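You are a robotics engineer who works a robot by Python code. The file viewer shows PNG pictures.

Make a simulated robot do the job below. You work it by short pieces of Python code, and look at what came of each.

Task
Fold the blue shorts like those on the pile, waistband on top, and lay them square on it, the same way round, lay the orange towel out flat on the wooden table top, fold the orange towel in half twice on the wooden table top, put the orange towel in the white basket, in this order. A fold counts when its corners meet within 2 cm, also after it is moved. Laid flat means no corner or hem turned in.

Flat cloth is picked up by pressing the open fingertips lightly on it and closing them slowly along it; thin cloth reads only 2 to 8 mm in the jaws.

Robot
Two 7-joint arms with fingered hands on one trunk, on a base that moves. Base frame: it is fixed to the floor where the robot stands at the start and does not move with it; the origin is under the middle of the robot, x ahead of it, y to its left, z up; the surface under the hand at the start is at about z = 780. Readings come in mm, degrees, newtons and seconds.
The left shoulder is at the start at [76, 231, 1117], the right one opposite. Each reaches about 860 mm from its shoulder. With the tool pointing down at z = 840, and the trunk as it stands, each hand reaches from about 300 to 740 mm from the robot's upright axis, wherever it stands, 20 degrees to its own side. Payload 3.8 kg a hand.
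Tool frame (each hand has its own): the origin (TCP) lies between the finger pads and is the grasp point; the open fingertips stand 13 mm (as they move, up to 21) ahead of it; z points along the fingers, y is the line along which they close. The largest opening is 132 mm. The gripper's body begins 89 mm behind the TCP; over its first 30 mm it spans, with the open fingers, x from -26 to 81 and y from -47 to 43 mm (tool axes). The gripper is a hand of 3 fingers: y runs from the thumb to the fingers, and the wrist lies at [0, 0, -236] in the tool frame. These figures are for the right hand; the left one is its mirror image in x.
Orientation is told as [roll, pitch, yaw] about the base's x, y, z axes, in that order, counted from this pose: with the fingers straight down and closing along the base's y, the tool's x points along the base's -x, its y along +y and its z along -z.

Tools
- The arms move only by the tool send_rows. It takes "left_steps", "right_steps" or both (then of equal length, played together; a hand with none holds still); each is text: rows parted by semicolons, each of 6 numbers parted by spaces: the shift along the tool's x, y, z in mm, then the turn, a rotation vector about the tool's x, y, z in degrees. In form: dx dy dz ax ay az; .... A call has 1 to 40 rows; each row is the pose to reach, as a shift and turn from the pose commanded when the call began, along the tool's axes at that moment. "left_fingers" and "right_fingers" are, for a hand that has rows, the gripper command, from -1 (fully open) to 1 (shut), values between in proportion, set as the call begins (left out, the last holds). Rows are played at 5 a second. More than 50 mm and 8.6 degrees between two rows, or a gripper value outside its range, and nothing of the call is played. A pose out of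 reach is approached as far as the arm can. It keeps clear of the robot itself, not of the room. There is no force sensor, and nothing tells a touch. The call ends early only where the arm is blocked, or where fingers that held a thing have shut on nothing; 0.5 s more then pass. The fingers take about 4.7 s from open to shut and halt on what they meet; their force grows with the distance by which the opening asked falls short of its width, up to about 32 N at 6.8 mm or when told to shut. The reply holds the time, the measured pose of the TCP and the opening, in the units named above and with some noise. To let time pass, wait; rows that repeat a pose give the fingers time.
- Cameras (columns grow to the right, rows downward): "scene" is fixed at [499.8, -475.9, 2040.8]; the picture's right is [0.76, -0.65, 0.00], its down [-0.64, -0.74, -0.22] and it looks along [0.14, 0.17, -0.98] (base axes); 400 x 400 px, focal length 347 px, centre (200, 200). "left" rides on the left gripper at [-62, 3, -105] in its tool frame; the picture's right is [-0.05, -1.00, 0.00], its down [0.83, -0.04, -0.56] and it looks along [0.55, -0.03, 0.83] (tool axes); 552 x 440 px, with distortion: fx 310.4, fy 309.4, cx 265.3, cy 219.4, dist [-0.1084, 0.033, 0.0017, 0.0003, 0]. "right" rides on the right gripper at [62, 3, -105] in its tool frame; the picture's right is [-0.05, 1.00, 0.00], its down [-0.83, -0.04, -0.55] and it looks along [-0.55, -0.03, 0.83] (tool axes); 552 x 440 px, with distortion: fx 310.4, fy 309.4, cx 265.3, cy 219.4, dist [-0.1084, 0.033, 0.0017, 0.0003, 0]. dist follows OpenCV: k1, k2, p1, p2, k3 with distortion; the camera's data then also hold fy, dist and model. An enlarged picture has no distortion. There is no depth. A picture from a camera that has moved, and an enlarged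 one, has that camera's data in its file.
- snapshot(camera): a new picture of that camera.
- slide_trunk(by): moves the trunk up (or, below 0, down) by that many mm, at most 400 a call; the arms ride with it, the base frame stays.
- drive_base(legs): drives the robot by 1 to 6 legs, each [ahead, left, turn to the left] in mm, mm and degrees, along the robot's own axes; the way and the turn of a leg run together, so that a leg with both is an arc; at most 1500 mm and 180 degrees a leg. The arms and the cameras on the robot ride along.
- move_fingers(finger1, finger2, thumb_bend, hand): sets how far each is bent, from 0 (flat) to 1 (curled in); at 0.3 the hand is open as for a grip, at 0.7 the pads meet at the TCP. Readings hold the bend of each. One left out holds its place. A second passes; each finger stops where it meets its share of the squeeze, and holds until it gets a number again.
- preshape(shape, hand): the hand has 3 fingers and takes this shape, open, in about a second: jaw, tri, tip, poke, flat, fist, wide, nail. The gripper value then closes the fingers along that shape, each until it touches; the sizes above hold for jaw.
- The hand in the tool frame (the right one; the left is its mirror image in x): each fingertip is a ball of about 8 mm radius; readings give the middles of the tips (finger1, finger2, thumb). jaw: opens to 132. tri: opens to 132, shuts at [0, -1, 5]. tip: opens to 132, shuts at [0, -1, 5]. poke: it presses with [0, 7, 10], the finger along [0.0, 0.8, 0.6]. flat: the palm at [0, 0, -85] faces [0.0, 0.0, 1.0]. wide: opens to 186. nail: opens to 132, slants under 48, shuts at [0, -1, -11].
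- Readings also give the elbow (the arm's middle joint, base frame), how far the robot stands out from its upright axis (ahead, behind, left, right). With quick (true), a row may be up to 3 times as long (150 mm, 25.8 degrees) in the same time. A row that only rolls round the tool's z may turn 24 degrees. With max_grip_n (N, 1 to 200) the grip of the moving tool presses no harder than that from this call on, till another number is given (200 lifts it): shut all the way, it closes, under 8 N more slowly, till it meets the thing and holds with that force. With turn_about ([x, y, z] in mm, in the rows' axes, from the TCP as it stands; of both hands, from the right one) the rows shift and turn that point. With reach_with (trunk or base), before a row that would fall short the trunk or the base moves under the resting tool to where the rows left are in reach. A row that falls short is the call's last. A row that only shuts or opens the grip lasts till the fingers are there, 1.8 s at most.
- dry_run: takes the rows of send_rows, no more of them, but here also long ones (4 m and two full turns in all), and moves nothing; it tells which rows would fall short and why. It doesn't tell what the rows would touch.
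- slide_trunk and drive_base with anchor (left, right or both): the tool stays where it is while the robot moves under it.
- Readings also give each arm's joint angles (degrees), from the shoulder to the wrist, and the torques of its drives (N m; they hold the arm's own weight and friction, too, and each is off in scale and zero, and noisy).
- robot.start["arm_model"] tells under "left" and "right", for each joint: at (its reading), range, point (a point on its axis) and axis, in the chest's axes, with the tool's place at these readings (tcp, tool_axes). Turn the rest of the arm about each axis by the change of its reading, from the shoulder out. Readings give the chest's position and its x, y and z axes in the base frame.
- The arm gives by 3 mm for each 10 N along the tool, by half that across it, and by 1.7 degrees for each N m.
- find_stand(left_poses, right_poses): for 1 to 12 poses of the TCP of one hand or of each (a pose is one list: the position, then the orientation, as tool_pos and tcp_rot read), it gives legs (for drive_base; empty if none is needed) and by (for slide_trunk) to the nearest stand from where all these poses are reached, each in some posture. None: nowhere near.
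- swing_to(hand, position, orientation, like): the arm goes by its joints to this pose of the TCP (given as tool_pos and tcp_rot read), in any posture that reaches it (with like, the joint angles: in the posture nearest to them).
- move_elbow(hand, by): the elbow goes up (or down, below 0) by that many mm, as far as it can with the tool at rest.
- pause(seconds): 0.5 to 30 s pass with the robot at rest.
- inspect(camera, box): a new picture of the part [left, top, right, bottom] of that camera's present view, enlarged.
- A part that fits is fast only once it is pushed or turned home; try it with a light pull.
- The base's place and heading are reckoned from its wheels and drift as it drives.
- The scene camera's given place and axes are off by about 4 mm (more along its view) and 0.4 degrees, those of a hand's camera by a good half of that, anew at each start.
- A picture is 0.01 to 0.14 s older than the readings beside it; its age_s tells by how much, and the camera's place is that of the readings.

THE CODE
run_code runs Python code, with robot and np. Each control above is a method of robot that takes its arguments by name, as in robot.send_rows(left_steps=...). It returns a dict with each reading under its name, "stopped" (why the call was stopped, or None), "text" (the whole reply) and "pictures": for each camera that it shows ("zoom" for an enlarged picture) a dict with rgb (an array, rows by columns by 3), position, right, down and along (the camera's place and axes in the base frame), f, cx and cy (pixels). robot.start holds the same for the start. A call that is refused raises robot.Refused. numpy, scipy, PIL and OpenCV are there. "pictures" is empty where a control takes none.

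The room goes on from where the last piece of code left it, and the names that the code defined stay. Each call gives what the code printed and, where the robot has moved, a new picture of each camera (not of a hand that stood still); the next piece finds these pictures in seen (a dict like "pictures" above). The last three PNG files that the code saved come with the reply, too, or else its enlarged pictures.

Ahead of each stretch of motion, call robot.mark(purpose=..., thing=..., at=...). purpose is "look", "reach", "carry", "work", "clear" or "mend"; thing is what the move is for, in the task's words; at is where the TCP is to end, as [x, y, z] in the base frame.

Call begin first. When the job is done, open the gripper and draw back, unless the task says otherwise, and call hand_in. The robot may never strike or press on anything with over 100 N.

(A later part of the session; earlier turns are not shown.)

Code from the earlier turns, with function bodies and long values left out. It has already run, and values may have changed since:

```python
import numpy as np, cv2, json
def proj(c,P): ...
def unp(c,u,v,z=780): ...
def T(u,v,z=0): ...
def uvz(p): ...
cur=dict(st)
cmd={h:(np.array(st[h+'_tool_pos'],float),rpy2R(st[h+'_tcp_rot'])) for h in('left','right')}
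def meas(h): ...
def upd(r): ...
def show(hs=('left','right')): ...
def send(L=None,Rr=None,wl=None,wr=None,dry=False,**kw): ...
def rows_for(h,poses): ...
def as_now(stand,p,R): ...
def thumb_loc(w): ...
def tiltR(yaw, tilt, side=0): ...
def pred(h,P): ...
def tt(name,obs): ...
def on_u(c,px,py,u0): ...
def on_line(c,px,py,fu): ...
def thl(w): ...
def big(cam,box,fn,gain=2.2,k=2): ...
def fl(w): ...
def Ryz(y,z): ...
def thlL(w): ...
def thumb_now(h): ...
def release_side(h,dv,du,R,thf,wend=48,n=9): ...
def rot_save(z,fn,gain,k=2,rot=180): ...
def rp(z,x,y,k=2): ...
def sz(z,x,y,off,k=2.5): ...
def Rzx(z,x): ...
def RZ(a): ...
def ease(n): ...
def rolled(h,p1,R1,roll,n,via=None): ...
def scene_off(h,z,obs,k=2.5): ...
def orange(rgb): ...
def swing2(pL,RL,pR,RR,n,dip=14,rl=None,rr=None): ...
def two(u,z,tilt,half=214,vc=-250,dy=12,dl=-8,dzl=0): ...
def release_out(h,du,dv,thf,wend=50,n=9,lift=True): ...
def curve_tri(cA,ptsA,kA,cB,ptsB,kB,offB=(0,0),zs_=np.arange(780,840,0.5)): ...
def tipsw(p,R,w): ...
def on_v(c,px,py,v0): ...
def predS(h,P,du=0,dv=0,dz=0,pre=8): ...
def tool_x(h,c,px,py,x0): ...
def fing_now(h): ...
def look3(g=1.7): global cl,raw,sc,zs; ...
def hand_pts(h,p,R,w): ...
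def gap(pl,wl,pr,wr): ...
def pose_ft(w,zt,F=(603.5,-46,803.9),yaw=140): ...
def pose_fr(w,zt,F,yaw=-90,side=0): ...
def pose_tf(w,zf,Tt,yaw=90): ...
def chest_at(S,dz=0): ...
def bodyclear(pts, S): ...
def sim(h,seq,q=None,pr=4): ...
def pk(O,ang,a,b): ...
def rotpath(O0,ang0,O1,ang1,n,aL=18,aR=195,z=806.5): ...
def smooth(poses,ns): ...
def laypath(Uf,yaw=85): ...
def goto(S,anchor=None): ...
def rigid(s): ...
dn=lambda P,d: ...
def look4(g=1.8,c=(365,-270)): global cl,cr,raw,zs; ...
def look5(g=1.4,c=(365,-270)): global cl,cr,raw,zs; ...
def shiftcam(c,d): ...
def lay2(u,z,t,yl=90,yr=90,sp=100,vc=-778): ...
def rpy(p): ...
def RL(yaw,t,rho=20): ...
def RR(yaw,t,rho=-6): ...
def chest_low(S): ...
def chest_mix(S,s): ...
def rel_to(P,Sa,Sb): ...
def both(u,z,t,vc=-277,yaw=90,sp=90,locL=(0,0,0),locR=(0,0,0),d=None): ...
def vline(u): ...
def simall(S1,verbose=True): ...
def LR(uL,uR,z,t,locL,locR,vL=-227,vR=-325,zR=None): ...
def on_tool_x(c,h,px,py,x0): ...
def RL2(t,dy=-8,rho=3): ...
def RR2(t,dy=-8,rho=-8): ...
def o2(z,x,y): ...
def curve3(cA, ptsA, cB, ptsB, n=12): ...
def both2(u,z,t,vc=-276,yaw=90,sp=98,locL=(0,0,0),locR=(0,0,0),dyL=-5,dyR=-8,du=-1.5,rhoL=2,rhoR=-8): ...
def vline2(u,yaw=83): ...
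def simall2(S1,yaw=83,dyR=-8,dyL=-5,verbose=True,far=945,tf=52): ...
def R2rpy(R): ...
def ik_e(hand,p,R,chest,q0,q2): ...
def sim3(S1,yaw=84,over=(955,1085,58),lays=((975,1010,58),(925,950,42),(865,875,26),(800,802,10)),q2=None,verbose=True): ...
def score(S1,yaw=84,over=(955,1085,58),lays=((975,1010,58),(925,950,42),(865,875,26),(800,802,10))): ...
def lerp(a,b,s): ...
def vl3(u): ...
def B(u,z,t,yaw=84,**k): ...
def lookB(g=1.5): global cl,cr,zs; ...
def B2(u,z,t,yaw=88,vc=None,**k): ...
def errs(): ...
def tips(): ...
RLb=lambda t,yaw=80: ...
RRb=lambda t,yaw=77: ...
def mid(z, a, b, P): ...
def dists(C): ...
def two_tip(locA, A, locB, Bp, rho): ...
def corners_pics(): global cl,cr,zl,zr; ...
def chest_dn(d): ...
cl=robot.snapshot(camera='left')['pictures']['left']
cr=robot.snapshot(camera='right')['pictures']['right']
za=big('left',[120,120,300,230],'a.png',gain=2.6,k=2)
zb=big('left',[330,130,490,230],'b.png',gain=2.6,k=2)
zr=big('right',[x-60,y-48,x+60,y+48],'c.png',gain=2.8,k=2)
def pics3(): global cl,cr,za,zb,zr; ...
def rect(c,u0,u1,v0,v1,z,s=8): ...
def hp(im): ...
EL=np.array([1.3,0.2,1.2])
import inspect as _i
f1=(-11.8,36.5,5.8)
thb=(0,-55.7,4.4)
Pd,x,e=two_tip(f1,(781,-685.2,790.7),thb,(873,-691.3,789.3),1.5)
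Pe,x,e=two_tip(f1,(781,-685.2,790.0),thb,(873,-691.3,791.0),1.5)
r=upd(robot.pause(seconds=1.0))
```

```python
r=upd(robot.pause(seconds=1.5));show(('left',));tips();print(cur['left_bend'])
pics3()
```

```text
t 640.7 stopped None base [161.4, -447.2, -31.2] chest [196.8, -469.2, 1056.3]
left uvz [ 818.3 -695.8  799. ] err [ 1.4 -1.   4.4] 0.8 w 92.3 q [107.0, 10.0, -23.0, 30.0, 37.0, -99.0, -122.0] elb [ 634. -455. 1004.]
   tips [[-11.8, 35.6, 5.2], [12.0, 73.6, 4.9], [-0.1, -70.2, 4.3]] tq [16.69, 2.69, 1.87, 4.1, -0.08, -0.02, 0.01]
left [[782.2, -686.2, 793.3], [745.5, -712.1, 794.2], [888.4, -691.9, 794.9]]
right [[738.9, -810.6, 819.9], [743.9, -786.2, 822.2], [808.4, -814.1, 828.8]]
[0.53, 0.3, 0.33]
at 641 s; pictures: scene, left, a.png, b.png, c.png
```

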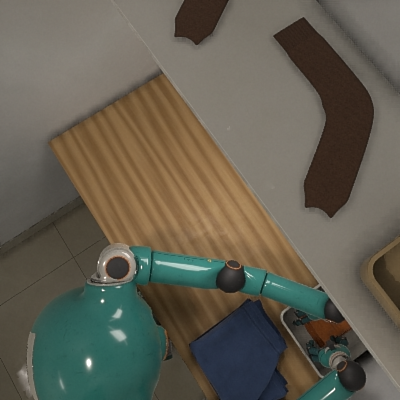

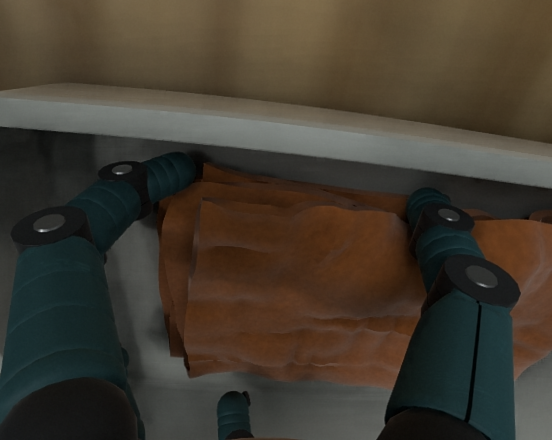

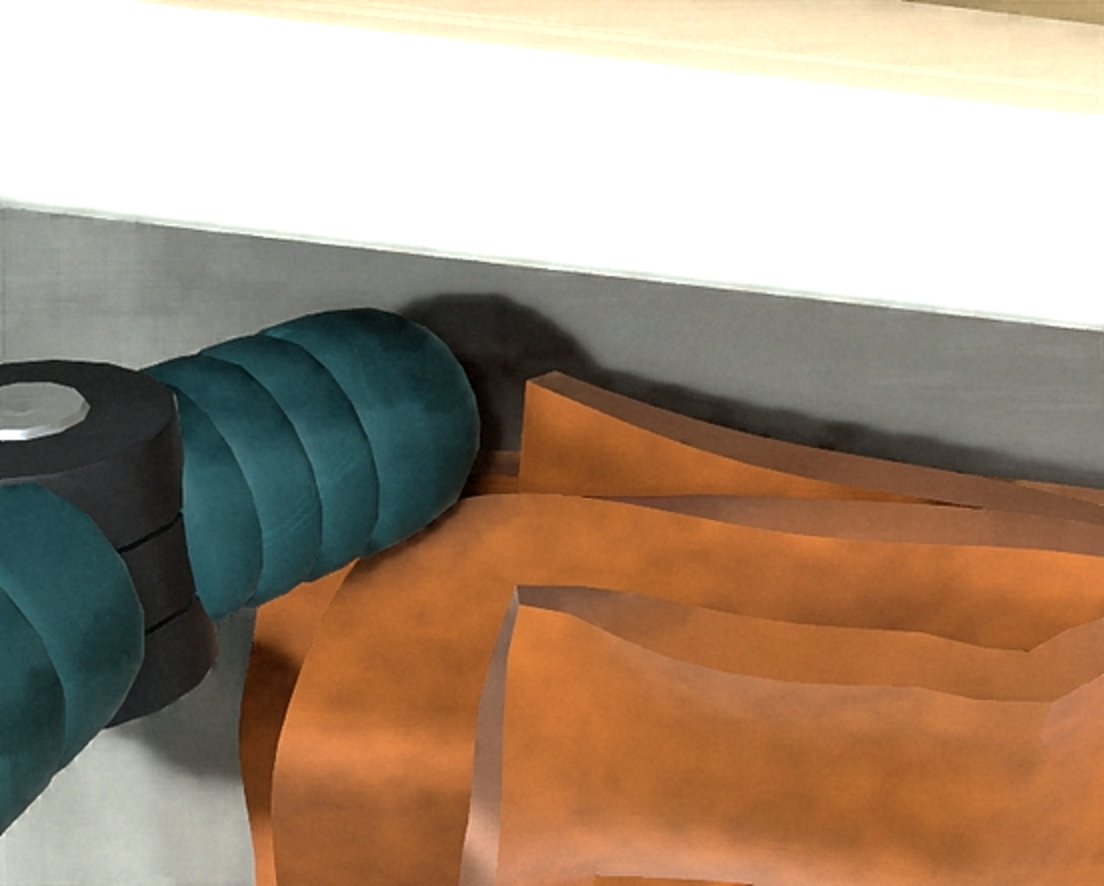

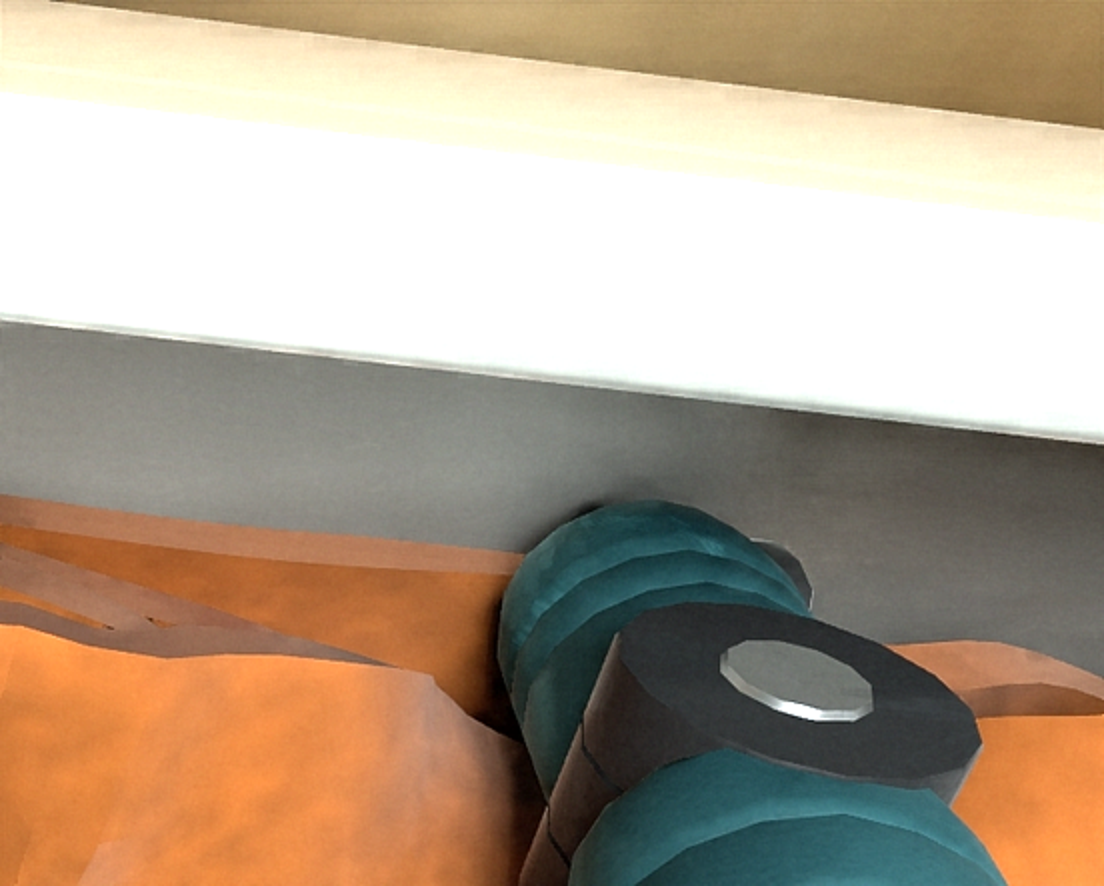

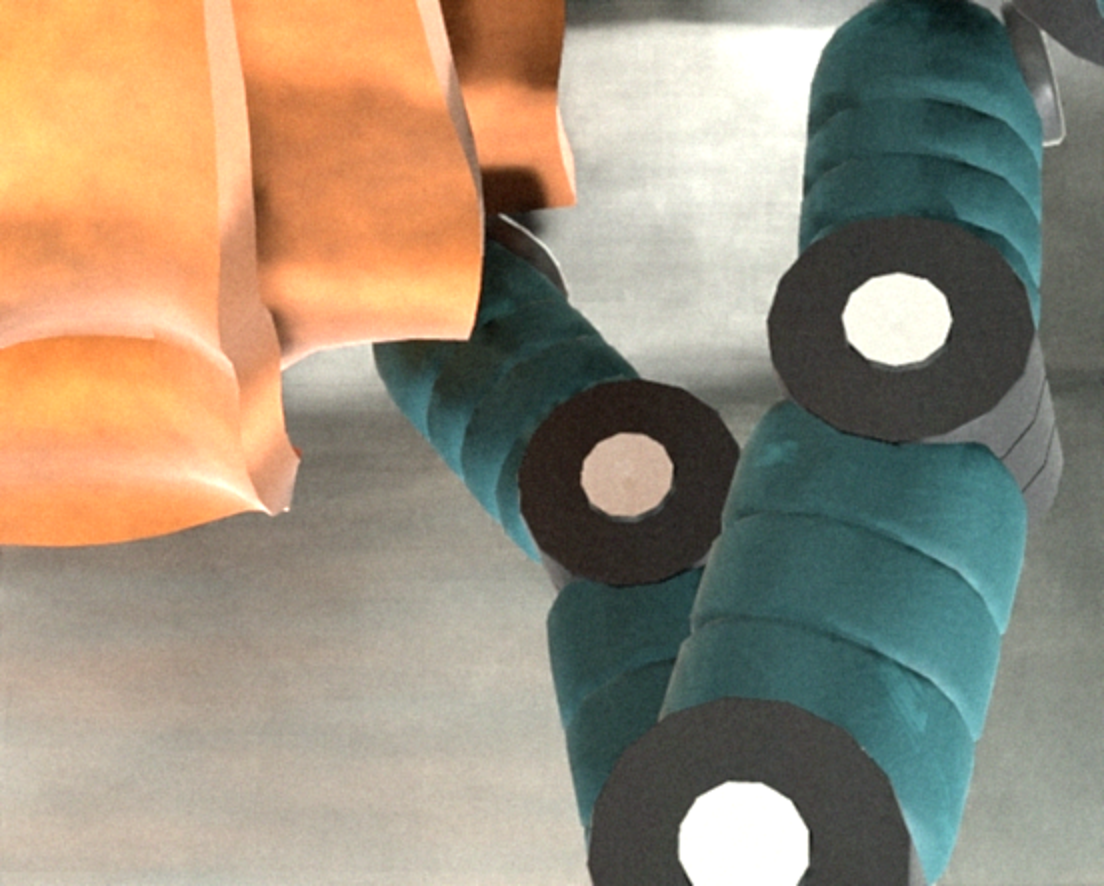

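```python
print('L1 r-only',[uvz(unp(zr,576/2,205/2,z)).round(1) for z in (782,784)] if False else '')
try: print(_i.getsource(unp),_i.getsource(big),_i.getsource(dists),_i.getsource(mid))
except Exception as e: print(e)
tt('L4',[o2(za,517,595),o2(zr,280,512)])
print(uvz(cl['position']),uvz(cr['position']))
```

```text
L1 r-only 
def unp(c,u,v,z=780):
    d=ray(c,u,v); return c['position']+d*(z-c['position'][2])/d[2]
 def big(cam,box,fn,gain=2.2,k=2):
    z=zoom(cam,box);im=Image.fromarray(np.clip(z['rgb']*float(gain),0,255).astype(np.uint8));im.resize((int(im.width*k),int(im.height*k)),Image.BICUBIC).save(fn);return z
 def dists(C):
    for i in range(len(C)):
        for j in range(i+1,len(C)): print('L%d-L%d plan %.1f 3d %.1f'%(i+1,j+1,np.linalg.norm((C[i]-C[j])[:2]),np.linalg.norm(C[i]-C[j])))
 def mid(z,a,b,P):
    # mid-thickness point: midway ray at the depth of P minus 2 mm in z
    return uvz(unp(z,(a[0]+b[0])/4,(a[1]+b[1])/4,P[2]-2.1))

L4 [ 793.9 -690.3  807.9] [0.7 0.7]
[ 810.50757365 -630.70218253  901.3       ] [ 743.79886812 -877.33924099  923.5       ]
at 641 s; pictures: none, as the robot has not moved
```

```python
for z in (782,784,786): print('L1',z,uvz(unp(zr,576/2,205/2,z)).round(1))
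for z in (786,788,790,792,794,796): print('L2 top/bot',z,uvz(unp(za,527/2,382/2,z)).round(1),uvz(unp(za,555/2,372/2,z)).round(1))
for z in (792,795,798,801): print('L3',z,uvz(unp(zr,470/2,338/2,z)).round(1))
lookB(1.8)
```

```text
L1 782 [ 768.9 -691.4  782. ]
L1 784 [ 768.5 -694.   784. ]
L1 786 [ 768.2 -696.7  786. ]
L2 top/bot 786 [ 791.6 -687.3  786. ] [ 793.5 -686.4  786. ]
L2 top/bot 788 [ 792.  -686.3  788. ] [ 793.8 -685.4  788. ]
L2 top/bot 790 [ 792.3 -685.3  790. ] [ 794.1 -684.4  790. ]
L2 top/bot 792 [ 792.6 -684.4  792. ] [ 794.4 -683.5  792. ]
L2 top/bot 794 [ 793.  -683.4  794. ] [ 794.7 -682.5  794. ]
L2 top/bot 796 [ 793.3 -682.4  796. ] [ 795.  -681.5  796. ]
L3 792 [ 778.4 -688.4  792. ]
L3 795 [ 777.6 -692.7  795. ]
L3 798 [ 776.8 -697.   798. ]
L3 801 [ 776.  -701.3  801. ]
at 641 s; pictures: a.png, b.png, c.png
```

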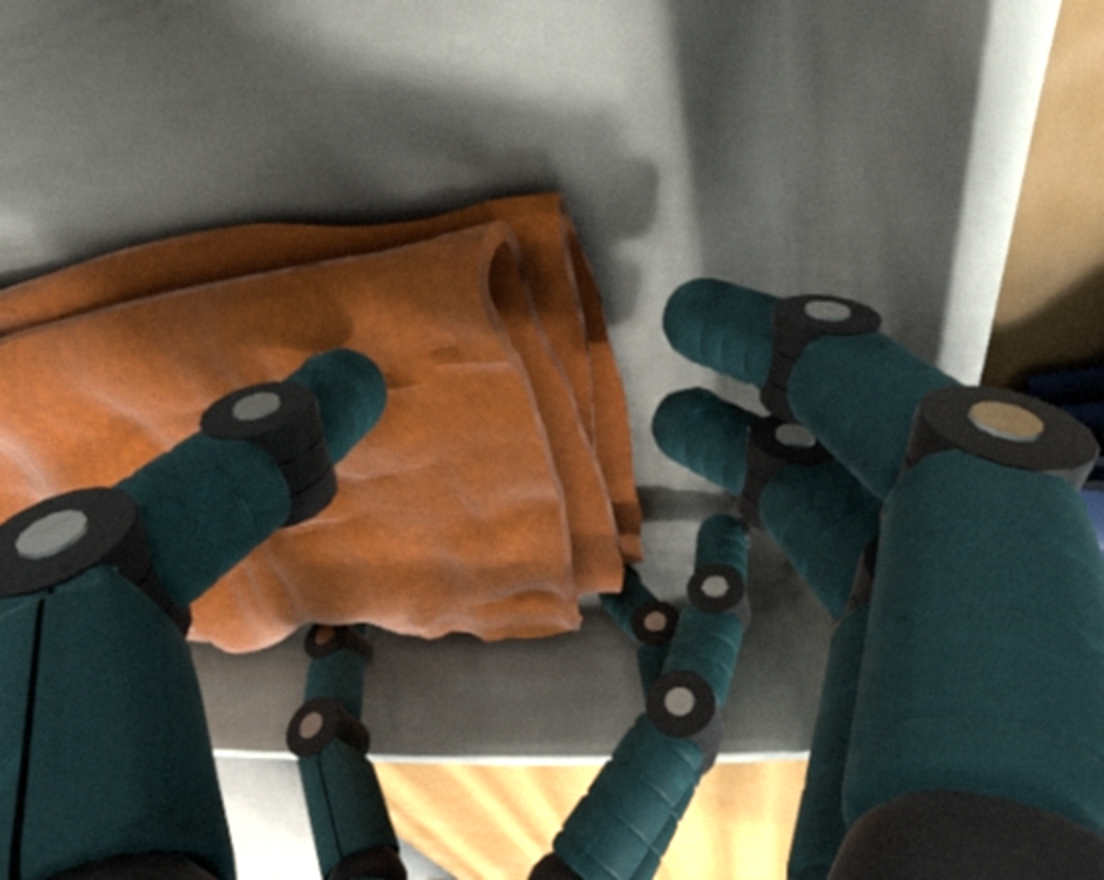

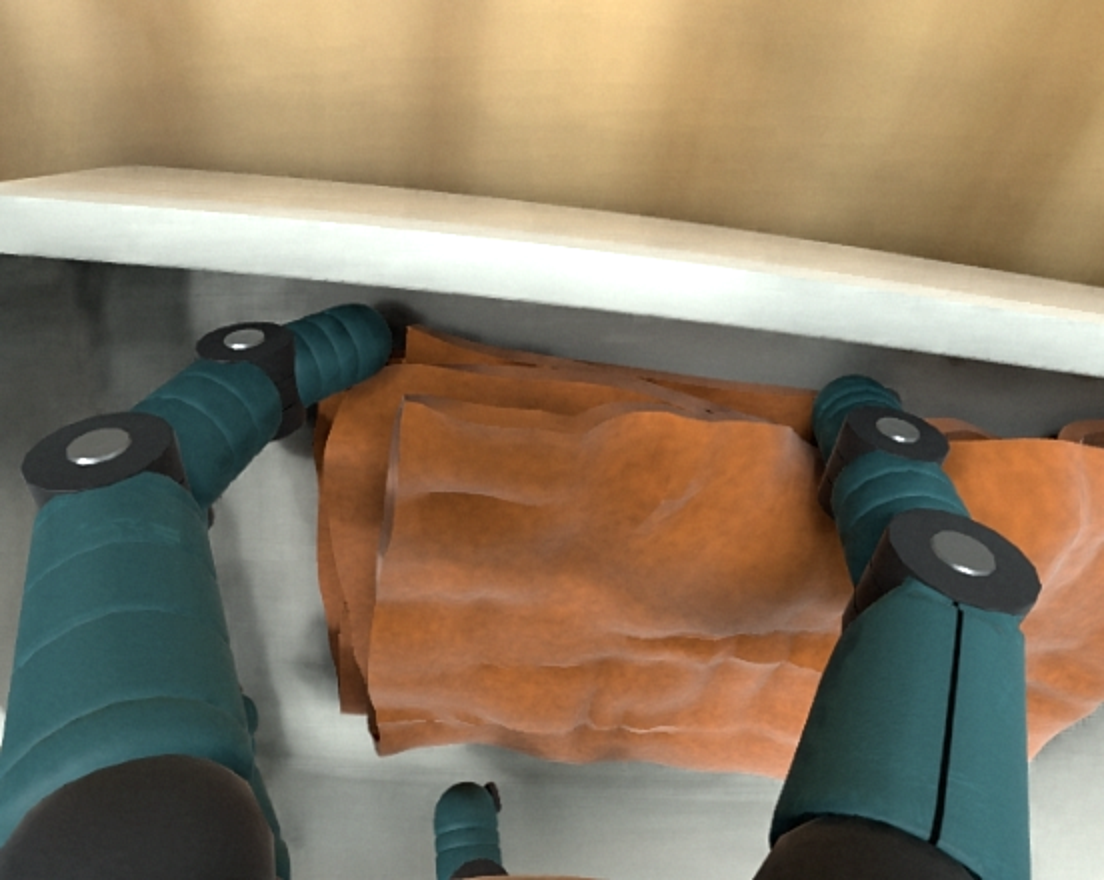

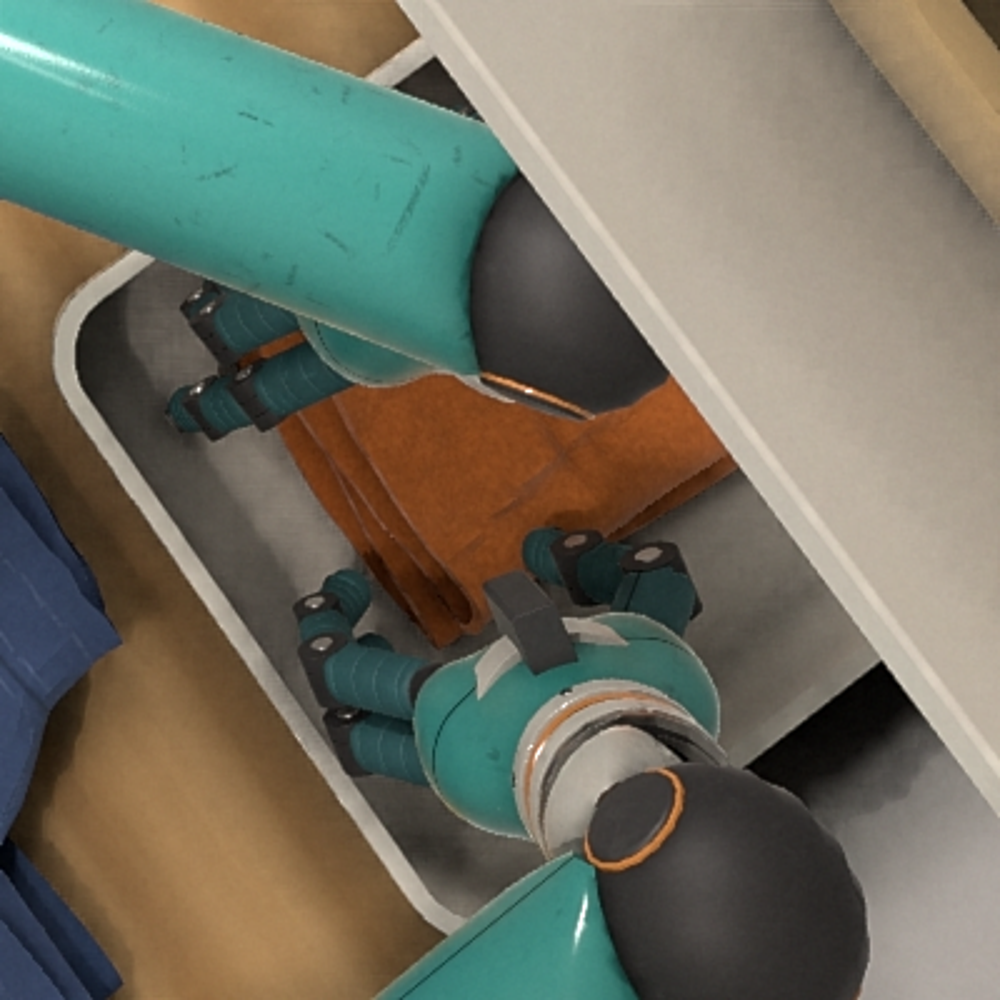

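```python
def cmdtip(loc,h='left'): return uvz(cmd[h][0]+cmd[h][1]@np.array(loc))+EL
f1=(-11.8,35.6,5.2);thb=(0,-74.6,4.0)
th0=cmdtip(thb);print(th0,cmdtip(f1))
p,R=meas('left');print('ball px',2*np.array(proj(za,p+R@np.array(f1))))
A=(th0[0],th0[1],790.6)
Pa,x,e=two_tip(thb,A,f1,(781,-681.5,791.0),1.5);print(x,e)
Pb,x,e=two_tip(thb,A,f1,(781,-679.7,794.5),1.5);print(x,e)
Pc,x,e=two_tip(thb,A,f1,(781,-679.7,798.0),1.5);print(x,e)
send(L=[Pa,Pb,Pc],dry=True)
```

```text
[ 892.62056447 -690.19405591  791.26451324] [ 781.90191486 -685.12951024  790.59294247]
ball px [359.37299474 401.24196268]
[91.63933806 -0.9901106 ] [ 1.11950031 -0.08719726 -0.00401431]
[90.72583839 -2.78788029] [ 1.33742744 -0.12573901 -0.04672955]
[90.73544774 -4.58206076] [ 1.51031672 -0.14199364 -0.10012692]
every row is in reach
left fingertips at the last pose, as now bent (base frame): [[700.0, -763.0, 798.0], [660.0, -783.0, 802.0], [804.0, -786.0, 790.0]]
at 641 s; pictures: scene
```

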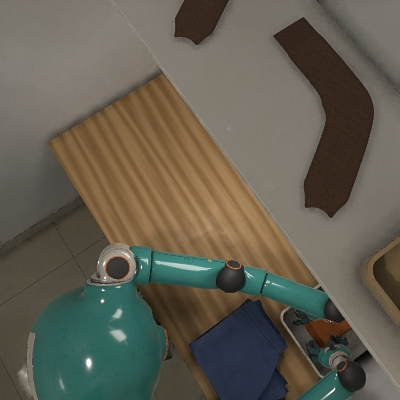

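```python
robot.mark(purpose='mend',thing='orange towel',at=Pc[0].round().tolist())
r=send(L=[Pa,Pb,Pc]);show(('left',));tips();print(cur['left_bend'])
za0=za
pics3()
```

```text
t 641.8 stopped None base [161.4, -447.1, -31.2] chest [197.0, -469.2, 1056.3]
left uvz [ 819.3 -691.6  802.6] err [ 2.  -0.4  3.3] 0.9 w 98.5 q [114.0, 8.0, -22.0, 15.0, 40.0, -95.0, -130.0] elb [ 625. -471. 1041.]
   tips [[-11.8, 35.6, 5.2], [12.0, 73.6, 4.9], [0.3, -76.9, 3.0]] tq [16.9, 3.19, 0.77, 4.47, -0.03, -0.1, 0.07]
left [[783.3, -680.2, 799.4], [745.6, -704.2, 802.9], [895.8, -691.5, 794.5]]
right [[739.0, -810.6, 819.8], [744.0, -786.2, 822.1], [808.5, -814.0, 828.7]]
[0.53, 0.3, 0.31]
at 642 s; pictures: scene, left, a.png, b.png, c.png
```

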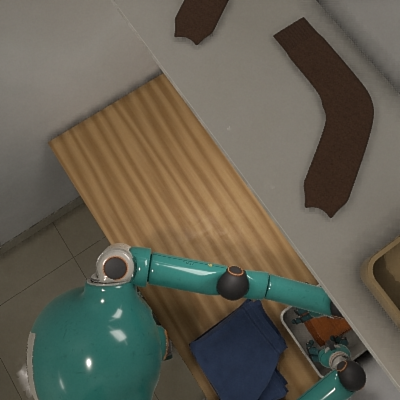

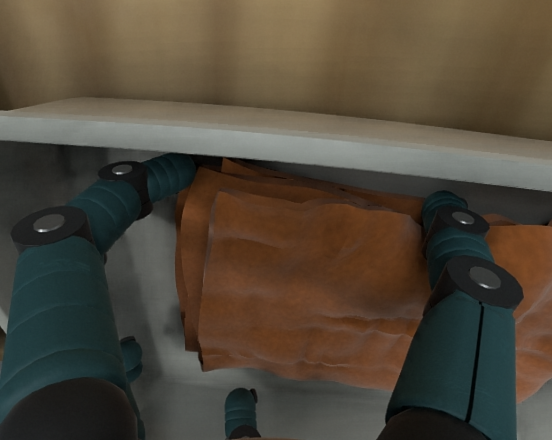

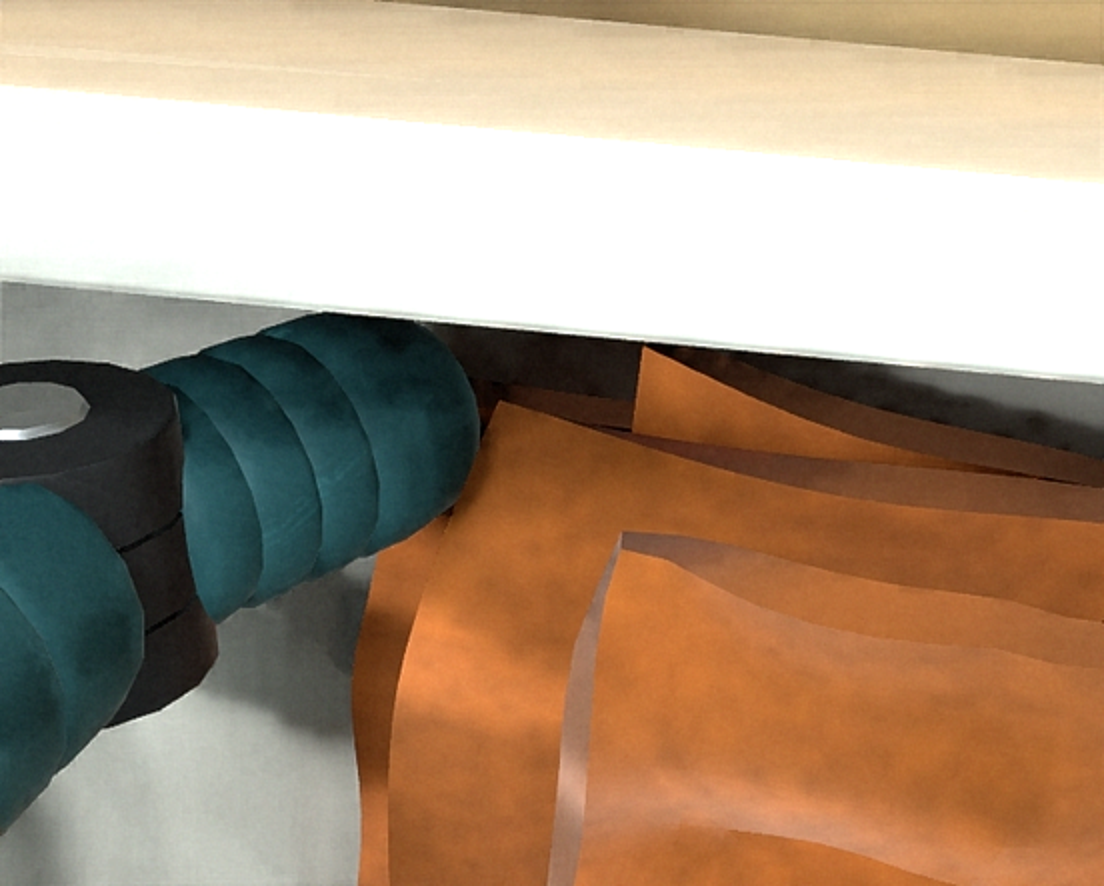

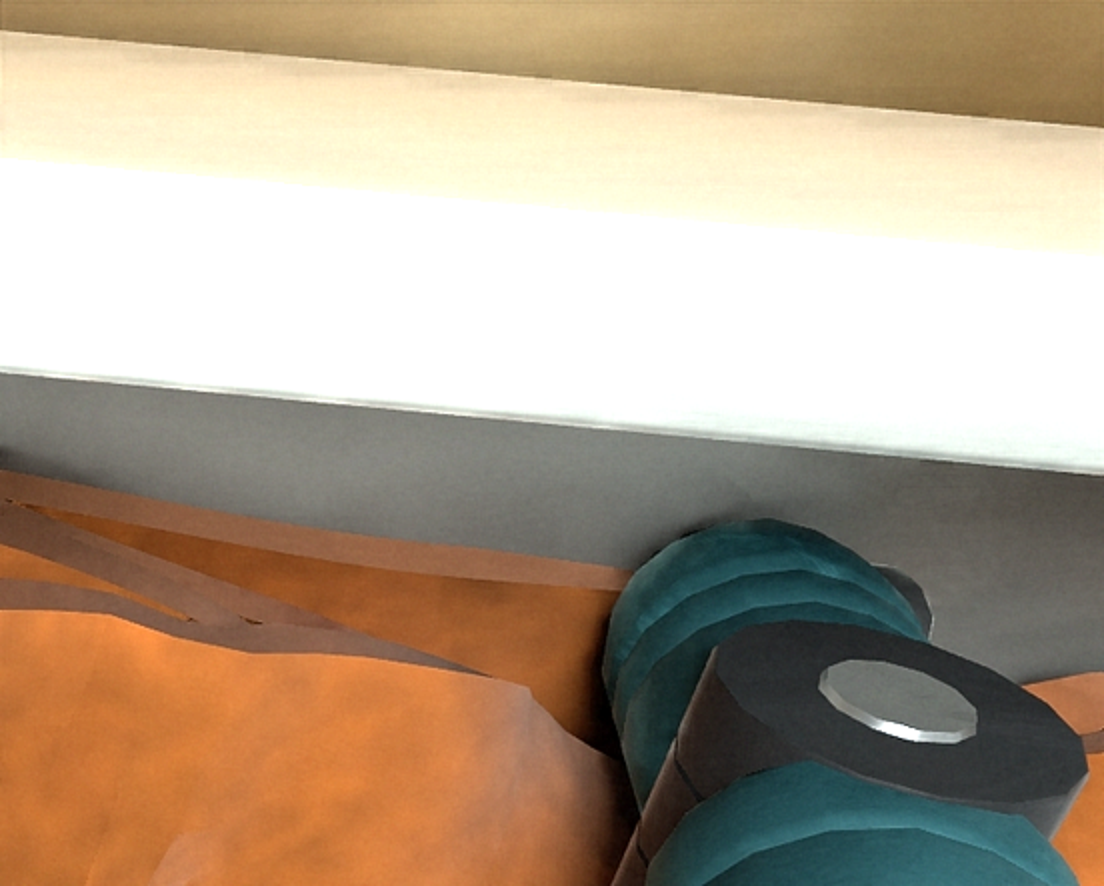

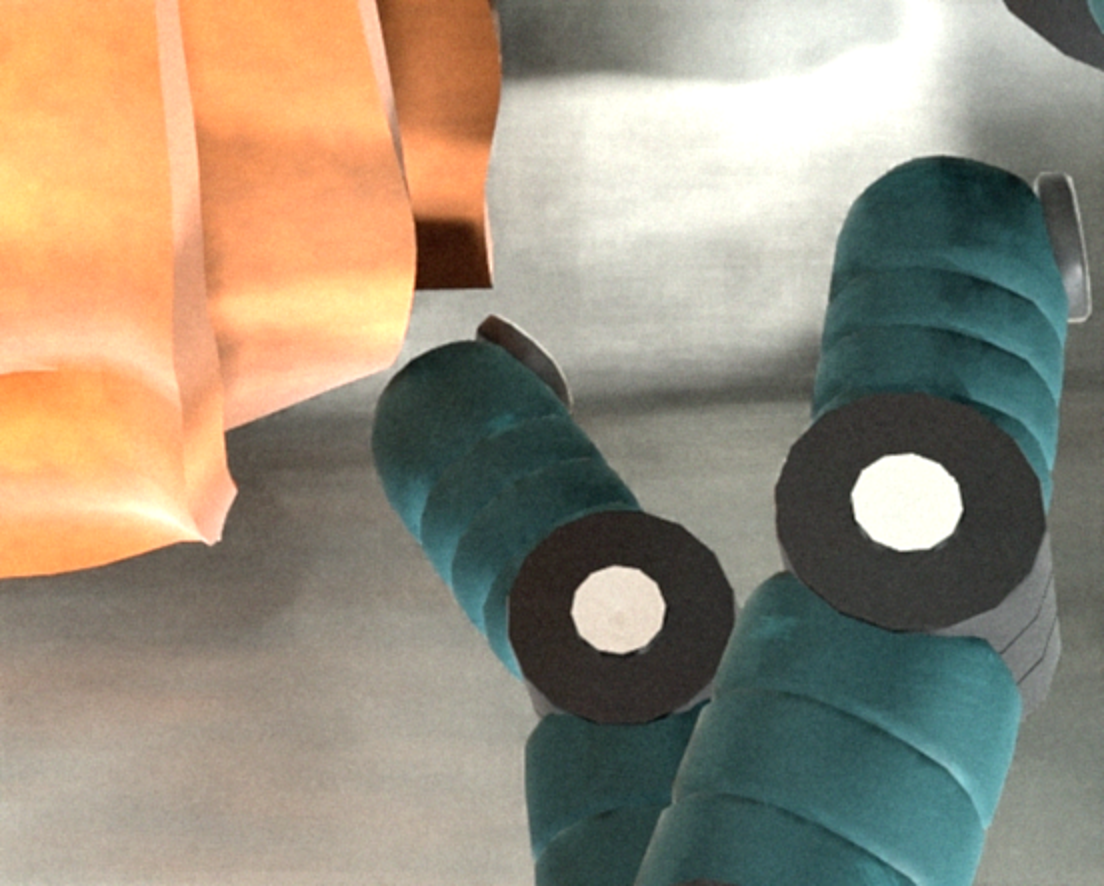

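```python
tt('L4',[o2(za,622,542),o2(zr,212,543)])
tt('L3',[o2(za,498,402),o2(zr,398,365)])
for z in (782,784,786): print('L1',z,uvz(unp(zr,492/2,287/2,z)).round(1))
for z in (786,788,790,792,794): print('L2 top',z,uvz(unp(za,643/2,345/2,z)).round(1))
print('L1 edge top',[uvz(unp(za,x/2,y/2,786.5)).round(1) for x,y in [(520,408),(625,428)]])
print('L1 edge bot',[uvz(unp(za,x/2,y/2,782)).round(1) for x,y in [(520,385),(625,400)]])
for z in (790,792):print('L2 edge top',[uvz(unp(za,x/2,y/2,z)).round(1) for x,y in [(720,382),(800,418),(880,445),(960,465)]])
for z in (794,797):print('L3 edge top',[uvz(unp(za,x/2,y/2,z)).round(1) for x,y in [(600,432),(700,462),(800,490),(900,505)]])
print(uvz(cl['position']))
```

```text
L4 [ 800.5 -684.6  806.6] [0.9 0.9]
L3 [ 787.2 -683.8  790.1] [2.5 2.5]
L1 782 [ 777.1 -681.2  782. ]
L1 784 [ 776.7 -684.   784. ]
L1 786 [ 776.2 -686.7  786. ]
L2 top 786 [ 799.1 -681.1  786. ]
L2 top 788 [ 799.5 -680.2  788. ]
L2 top 790 [ 799.9 -679.2  790. ]
L2 top 792 [ 800.3 -678.3  792. ]
L2 top 794 [ 800.6 -677.4  794. ]
L1 edge top [array([ 790.2, -686.5,  786.5]), array([ 797.8, -687.4,  786.5])]
L1 edge bot [array([ 789.2, -686.9,  782. ]), array([ 796.9, -687.4,  782. ])]
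L2 edge top [array([ 805.1, -681.5,  790. ]), array([ 810.7, -683.7,  790. ]), array([ 816.3, -685.2,  790. ]), array([ 821.9, -686.2,  790. ])]
L2 edge top [array([ 805.4, -680.5,  792. ]), array([ 810.9, -682.7,  792. ]), array([ 816.4, -684.2,  792. ]), array([ 821.9, -685.2,  792. ])]
L3 edge top [array([ 797.6, -684. ,  794. ]), array([ 804.4, -685.6,  794. ]), array([ 811.2, -687.1,  794. ]), array([ 818.1, -687.6,  794. ])]
L3 edge top [array([ 798.2, -682.4,  797. ]), array([ 804.8, -684. ,  797. ]), array([ 811.5, -685.4,  797. ]), array([ 818.2, -685.9,  797. ])]
[ 821.69339754 -626.40830969  904.9       ]
at 642 s; pictures: none, as the robot has not moved
```

```python
for px in [(700,400),(300,470),(330,440)]:
    print(px,[uvz(unp(zr,px[0]/2,px[1]/2,z)).round(1) for z in (782,786)])
thb=(0.3,-76.9,3.0);f1=(-11.8,35.6,5.2)
th0=cmdtip(thb);print(th0,cmdtip(f1))
A=(th0[0],th0[1],791.0)
for rho in (1.5,3,5):
    Pa,x,e=two_tip(thb,A,f1,(782,-672.6,799.0),rho);print(x,e)
    send(L=[Pa],dry=True)
    print([uvz(Pa[0]+Pa[1]@np.array(t)).round(1) for t in [(-11.8,18,5.2),(-22,30,-35),(-28,40,-40),(-62,3,-105)]])
```

```text
(700, 400) [array([ 762.1, -662. ,  782. ]), array([ 761.6, -668.1,  786. ])]
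(300, 470) [array([ 799.9, -655.3,  782. ]), array([ 798.4, -661.6,  786. ])]
(330, 440) [array([ 796. , -659.9,  782. ]), array([ 794.6, -666. ,  786. ])]
[ 894.99701821 -690.43729291  791.42055064] [ 782.51031672 -679.84199364  797.89987308]
[87.15077256 -5.3043486 ] [ 1.48334698 -0.23415635 -0.10501993]
every row is in reach
left fingertips at the last pose, as now bent (base frame): [[702.0, -756.0, 799.0], [660.0, -774.0, 803.0], [811.0, -787.0, 791.0]]
[array([ 799.7, -673.9,  796.1]), array([ 792. , -662.3,  836.9]), array([ 782.8, -655.7,  842.7]), array([ 827.3, -622.1,  903.1])]
[87.11505105 -5.46404467] [ 1.48334711 -0.23415642 -0.10501788]
every row is in reach
left fingertips at the last pose, as now bent (base frame): [[702.0, -756.0, 799.0], [661.0, -774.0, 804.0], [811.0, -787.0, 791.0]]
[array([ 799.7, -673.9,  796. ]), array([ 792.1, -661.2,  836.6]), array([ 783. , -654.5,  842.2]), array([ 827.6, -619.4,  901.5])]
[87.06091898 -5.67533511] [ 1.48334698 -0.2341564  -0.10501978]
every row is in reach
left fingertips at the last pose, as now bent (base frame): [[702.0, -757.0, 799.0], [661.0, -774.0, 805.0], [811.0, -787.0, 791.0]]
[array([ 799.7, -673.9,  796. ]), array([ 792.3, -659.9,  836.1]), array([ 783.1, -653. ,  841.5]), array([ 828. , -615.7,  899.4])]
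at 642 s; pictures: scene
```

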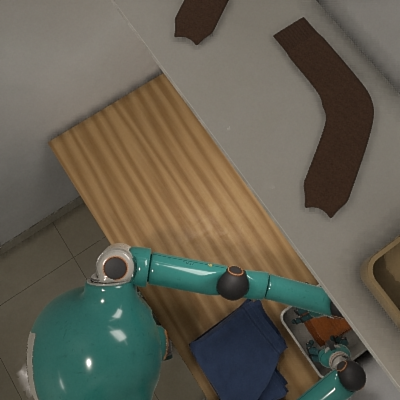

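```python
A=(th0[0],th0[1],791.0)
Pa,x,e=two_tip(thb,A,f1,(782,-674.8,799.0),1.5);print(x,e)
robot.mark(purpose='mend',thing='orange towel',at=Pa[0].round().tolist())
r=send(L=[Pa]);tips()
r=upd(robot.move_fingers(finger1=0.65,hand='left'));print(r['stopped']);show(('left',));tips();print(cur['left_bend'])
pics3()
```

```text
[88.2423995  -5.31568052] [ 1.16978567 -0.16188308 -0.08281918]
left [[783.1, -676.4, 801.0], [744.6, -699.1, 804.8], [896.9, -690.8, 794.2]]
right [[738.8, -810.5, 819.9], [743.8, -786.1, 822.2], [808.3, -814.0, 828.8]]
None
t 643.8 stopped None base [161.4, -447.2, -31.2] chest [196.9, -469.3, 1056.3]
left uvz [ 818.5 -688.9  803.2] err [ 1.1 -0.9  3.3] 1.0 w 81.9 q [114.0, 8.0, -22.0, 14.0, 40.0, -96.0, -133.0] elb [ 625. -471. 1043.]
   tips [[-11.8, 19.1, 4.9], [12.0, 73.6, 4.9], [-0.1, -77.8, 2.4]] tq [16.85, 3.29, 1.12, 4.62, 0.05, -0.23, 0.06]
left [[799.5, -676.6, 799.4], [744.5, -698.8, 804.2], [895.9, -691.2, 795.0]]
right [[739.0, -810.6, 819.8], [744.0, -786.2, 822.1], [808.5, -814.0, 828.7]]
[0.64, 0.3, 0.31]
at 644 s; pictures: scene, left, a.png, b.png, c.png
```

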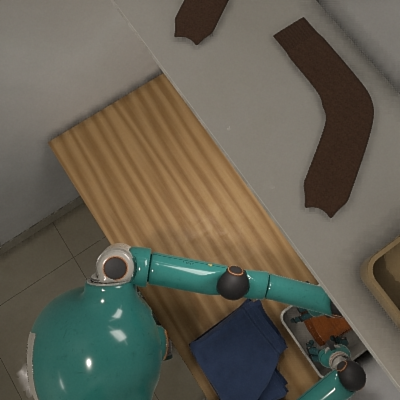

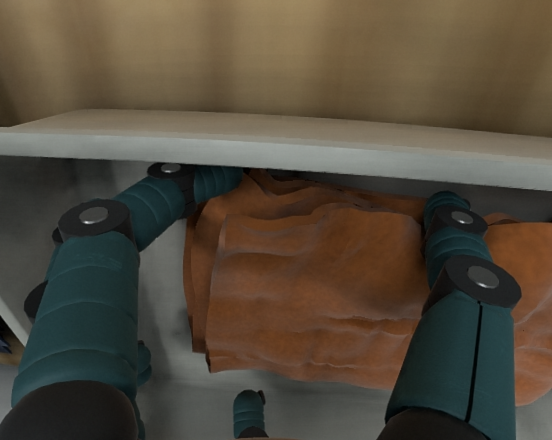

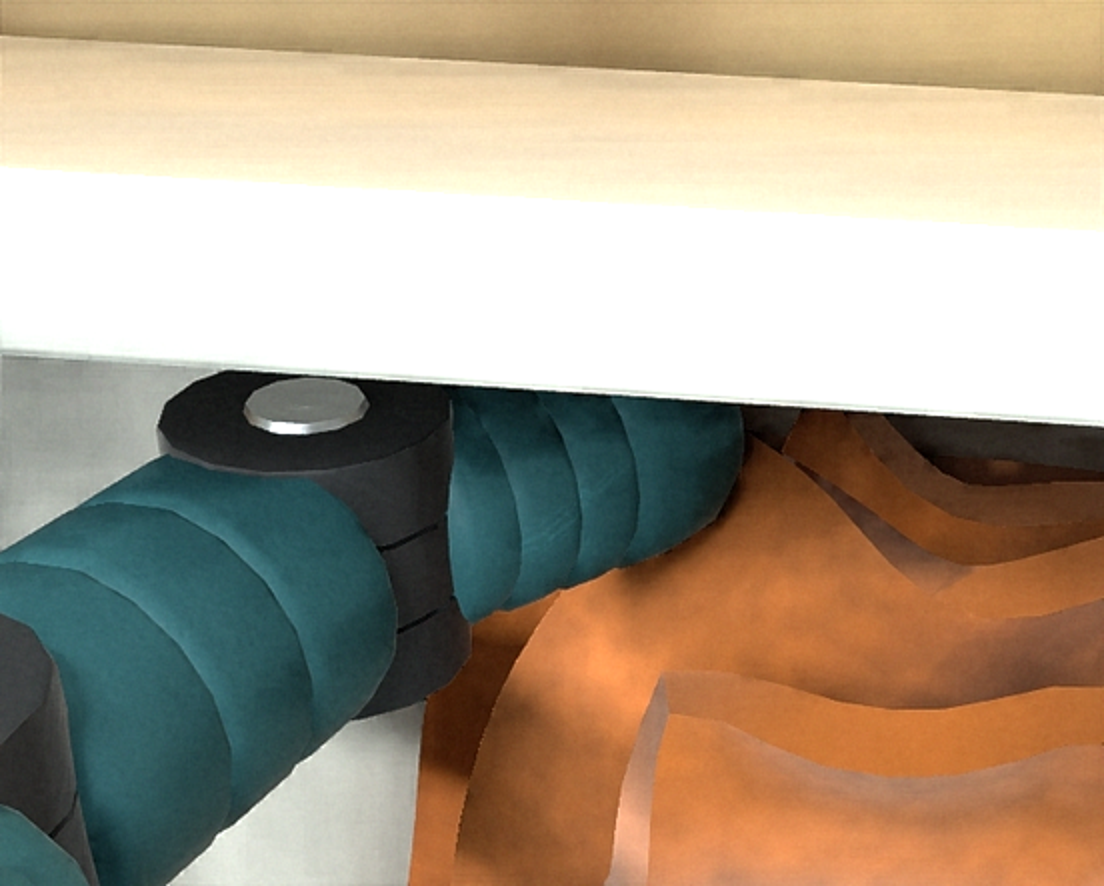

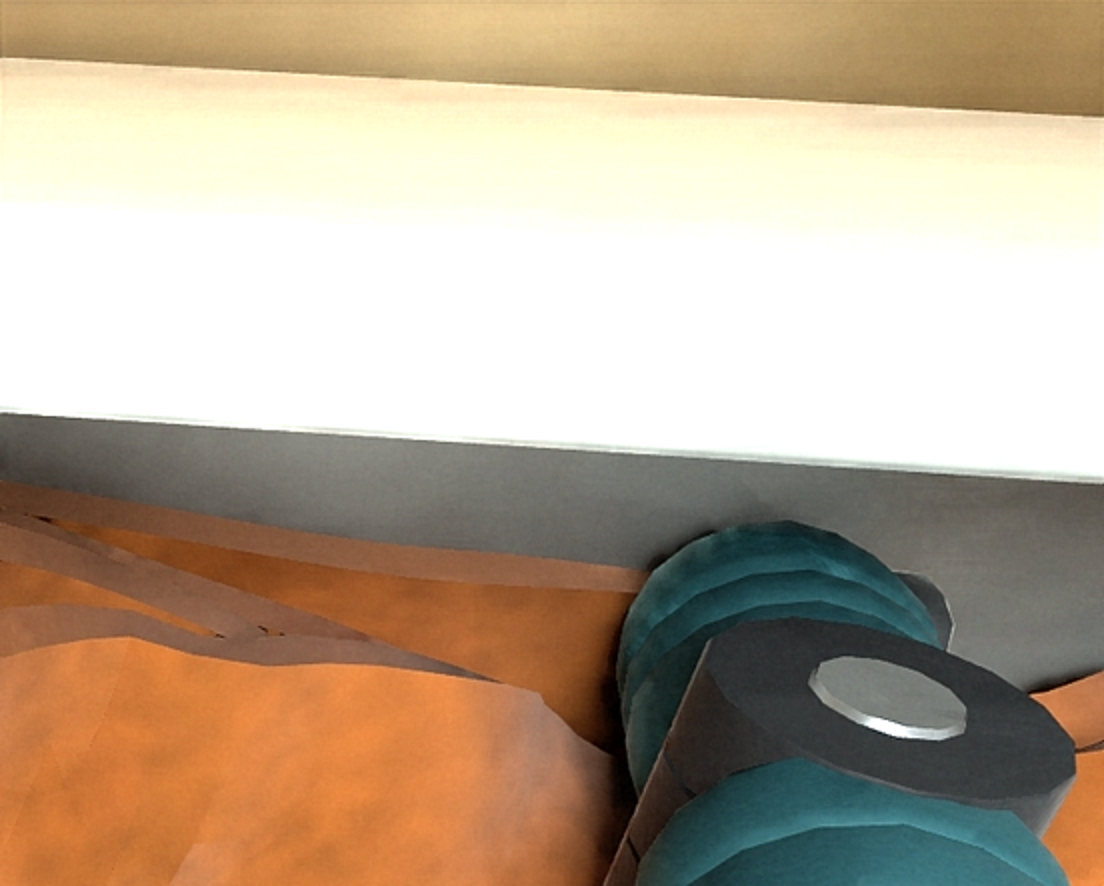

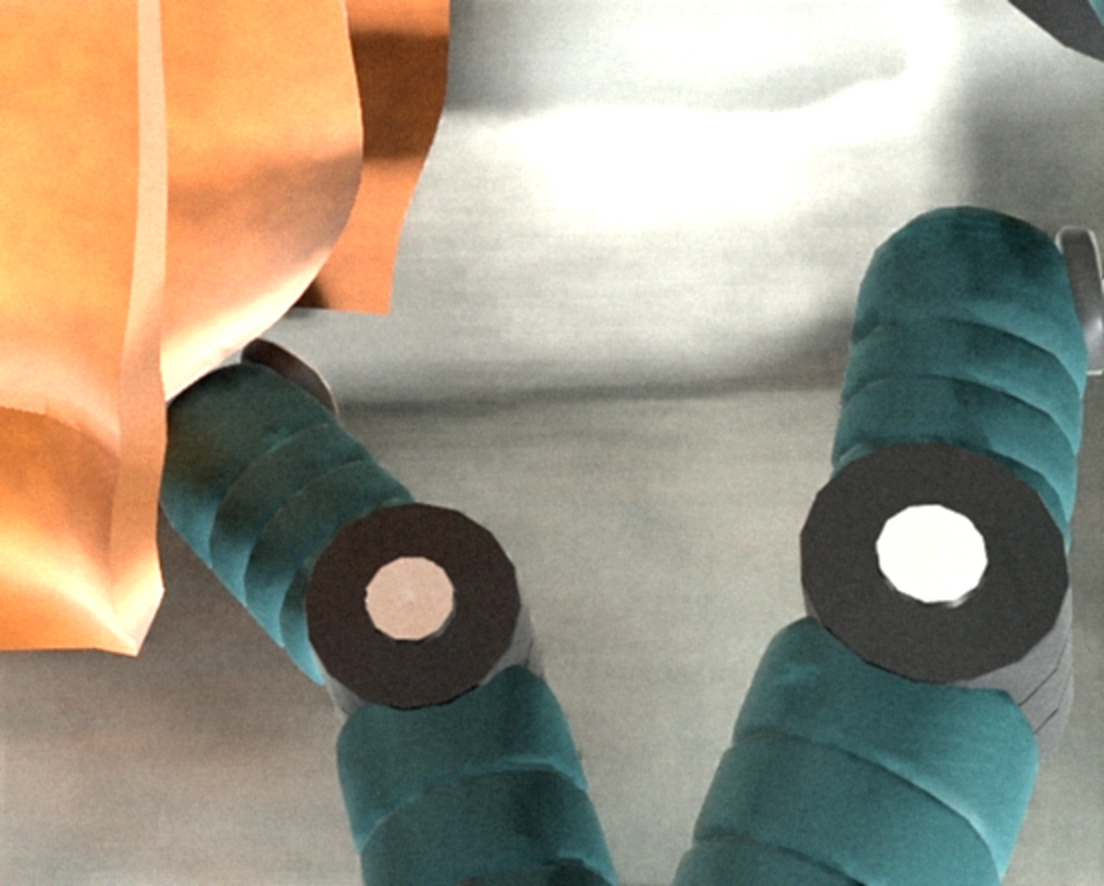

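```python
f1=(-11.8,18.5,4.9);thb=(0,-77.8,2.4)
print(cmdtip(f1),cmdtip(thb))
Pa,x,e=two_tip(f1,(799.5,-674.8,802.5),thb,(895,-690.3,796.5),0.5);print(x,e)
Pb,x,e=two_tip(f1,(799.5,-674.8,806.0),thb,(895,-690.0,802.0),-2.0);print(x,e)
r=send(L=[Pa,Pb],dry=True)
if 'every row is in reach' in r['text']:
    robot.mark(purpose='mend',thing='orange towel',at=Pb[0].round().tolist())
    r=send(L=[Pa,Pb]);show(('left',));tips();print(cur['left_bend'])
    def pics3():
        global cl,cr,za,zb,zr
        cl=robot.snapshot(camera='left')['pictures']['left'];cr=robot.snapshot(camera='right')['pictures']['right']
        za=big('left',[140,120,320,230],'a.png',gain=2.6,k=2)
        zb=big('left',[340,130,500,230],'b.png',gain=2.6,k=2)
        x,y=proj(cr,T(790,-686,803));zr=big('right',[x-60,y-48,x+60,y+48],'c.png',gain=2.8,k=2)
    pics3()
```

```text
[ 800.21624586 -675.47710616  797.63159142] [ 895.95721943 -690.15100528  791.50601681]
[87.76480141 -5.12341264] [ 0.11518303 -0.01869463 -0.0072366 ]
[87.99370357 -3.62791077] [ 0.26414531 -0.04204198 -0.01106345]
left hand would fall short: row 1, 2 (row 1: the arm is stretched; short by 4.0 mm and 1.0 degrees; the last pose is in reach with the trunk moved by -50.0 mm; with reach_with the robot looks for a place from which the rows are in reach)
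left fingertips at the last pose, as now bent (base frame): [[719.0, -761.0, 806.0], [659.0, -776.0, 808.0], [811.0, -787.0, 802.0]]
at 644 s; pictures: scene
```

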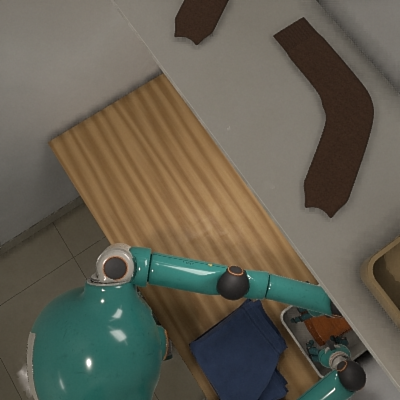

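```python
for zt,rho in [(805,0),(807,-1),(808,-2),(803,1.5)]:
    Pa,x,e=two_tip(f1,(799.5,-674.8,802.0),thb,(895,-690.3,(791.5+zt)/2),(1.5+rho)/2)
    Pb,x,e=two_tip(f1,(799.5,-674.8,806.0),thb,(895,-690.0,zt),rho);print(zt,rho,x,e)
    r=robot.dry_run(left_steps=rows_for('left',[Pa,Pb]));print(r['text'].split('\n')[0][:200])
```

```text
805 0 [87.94041577 -2.08400099] [ 0.34091188 -0.05426029 -0.00357024]
every row is in reach
807 -1 [87.96529932 -0.76748057] [ 0.34091189 -0.05426032  0.00356908]
every row is in reach
808 -2 [ 8.79891719e+01 -4.75053418e-02] [ 0.32554381 -0.05181418  0.0068176 ]
every row is in reach
803 1.5 [87.90207044 -3.46027803] [ 0.29994673 -0.0477402  -0.00942276]
every row is in reach
at 644 s; pictures: scene
```

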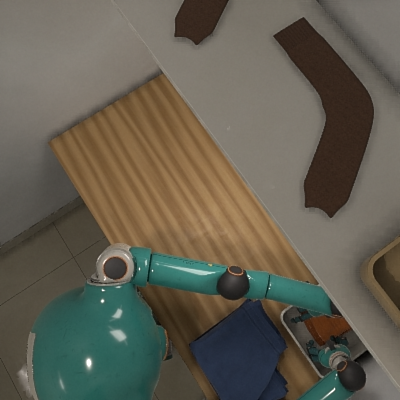

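```python
zt,rho=805.5,-0.5
Pa,x,e=two_tip(f1,(799.5,-674.8,802.0),thb,(895,-690.0,(791.5+zt)/2),(1.5+rho)/2)
Pb,x,e=two_tip(f1,(799.5,-674.8,806.0),thb,(895,-689.0,zt),rho)
robot.mark(purpose='mend',thing='orange towel',at=Pb[0].round().tolist())
r=send(L=[Pa,Pb]);show(('left',));tips();print(cur['left_bend'])
def pics3():
    global cl,cr,za,zb,zr
    cl=robot.snapshot(camera='left')['pictures']['left'];cr=robot.snapshot(camera='right')['pictures']['right']
    za=big('left',[140,120,320,230],'a.png',gain=2.6,k=2)
    zb=big('left',[340,130,500,230],'b.png',gain=2.6,k=2)
    x,y=proj(cr,T(790,-686,803));zr=big('right',[x-60,y-48,x+60,y+48],'c.png',gain=2.8,k=2)
pics3()
```

```text
t 644.8 stopped None base [161.4, -447.1, -31.2] chest [197.1, -469.1, 1056.6]
left uvz [ 817.8 -686.6  810.8] err [1.3 0.7 1.8] 0.3 w 79.7 q [110.0, 10.0, -24.0, 26.0, 38.0, -101.0, -128.0] elb [ 632. -461. 1022.]
   tips [[-12.0, 16.7, 4.6], [12.0, 73.6, 4.9], [0.3, -76.5, 2.4]] tq [19.49, 3.39, 2.06, 5.11, 0.09, -0.02, -0.02]
left [[801.3, -674.1, 806.7], [743.8, -696.5, 807.7], [894.2, -689.0, 806.4]]
right [[739.1, -810.4, 819.8], [744.1, -786.0, 822.1], [808.6, -813.8, 828.7]]
[0.65, 0.3, 0.31]
at 645 s; pictures: scene, left, a.png, b.png, c.png
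```

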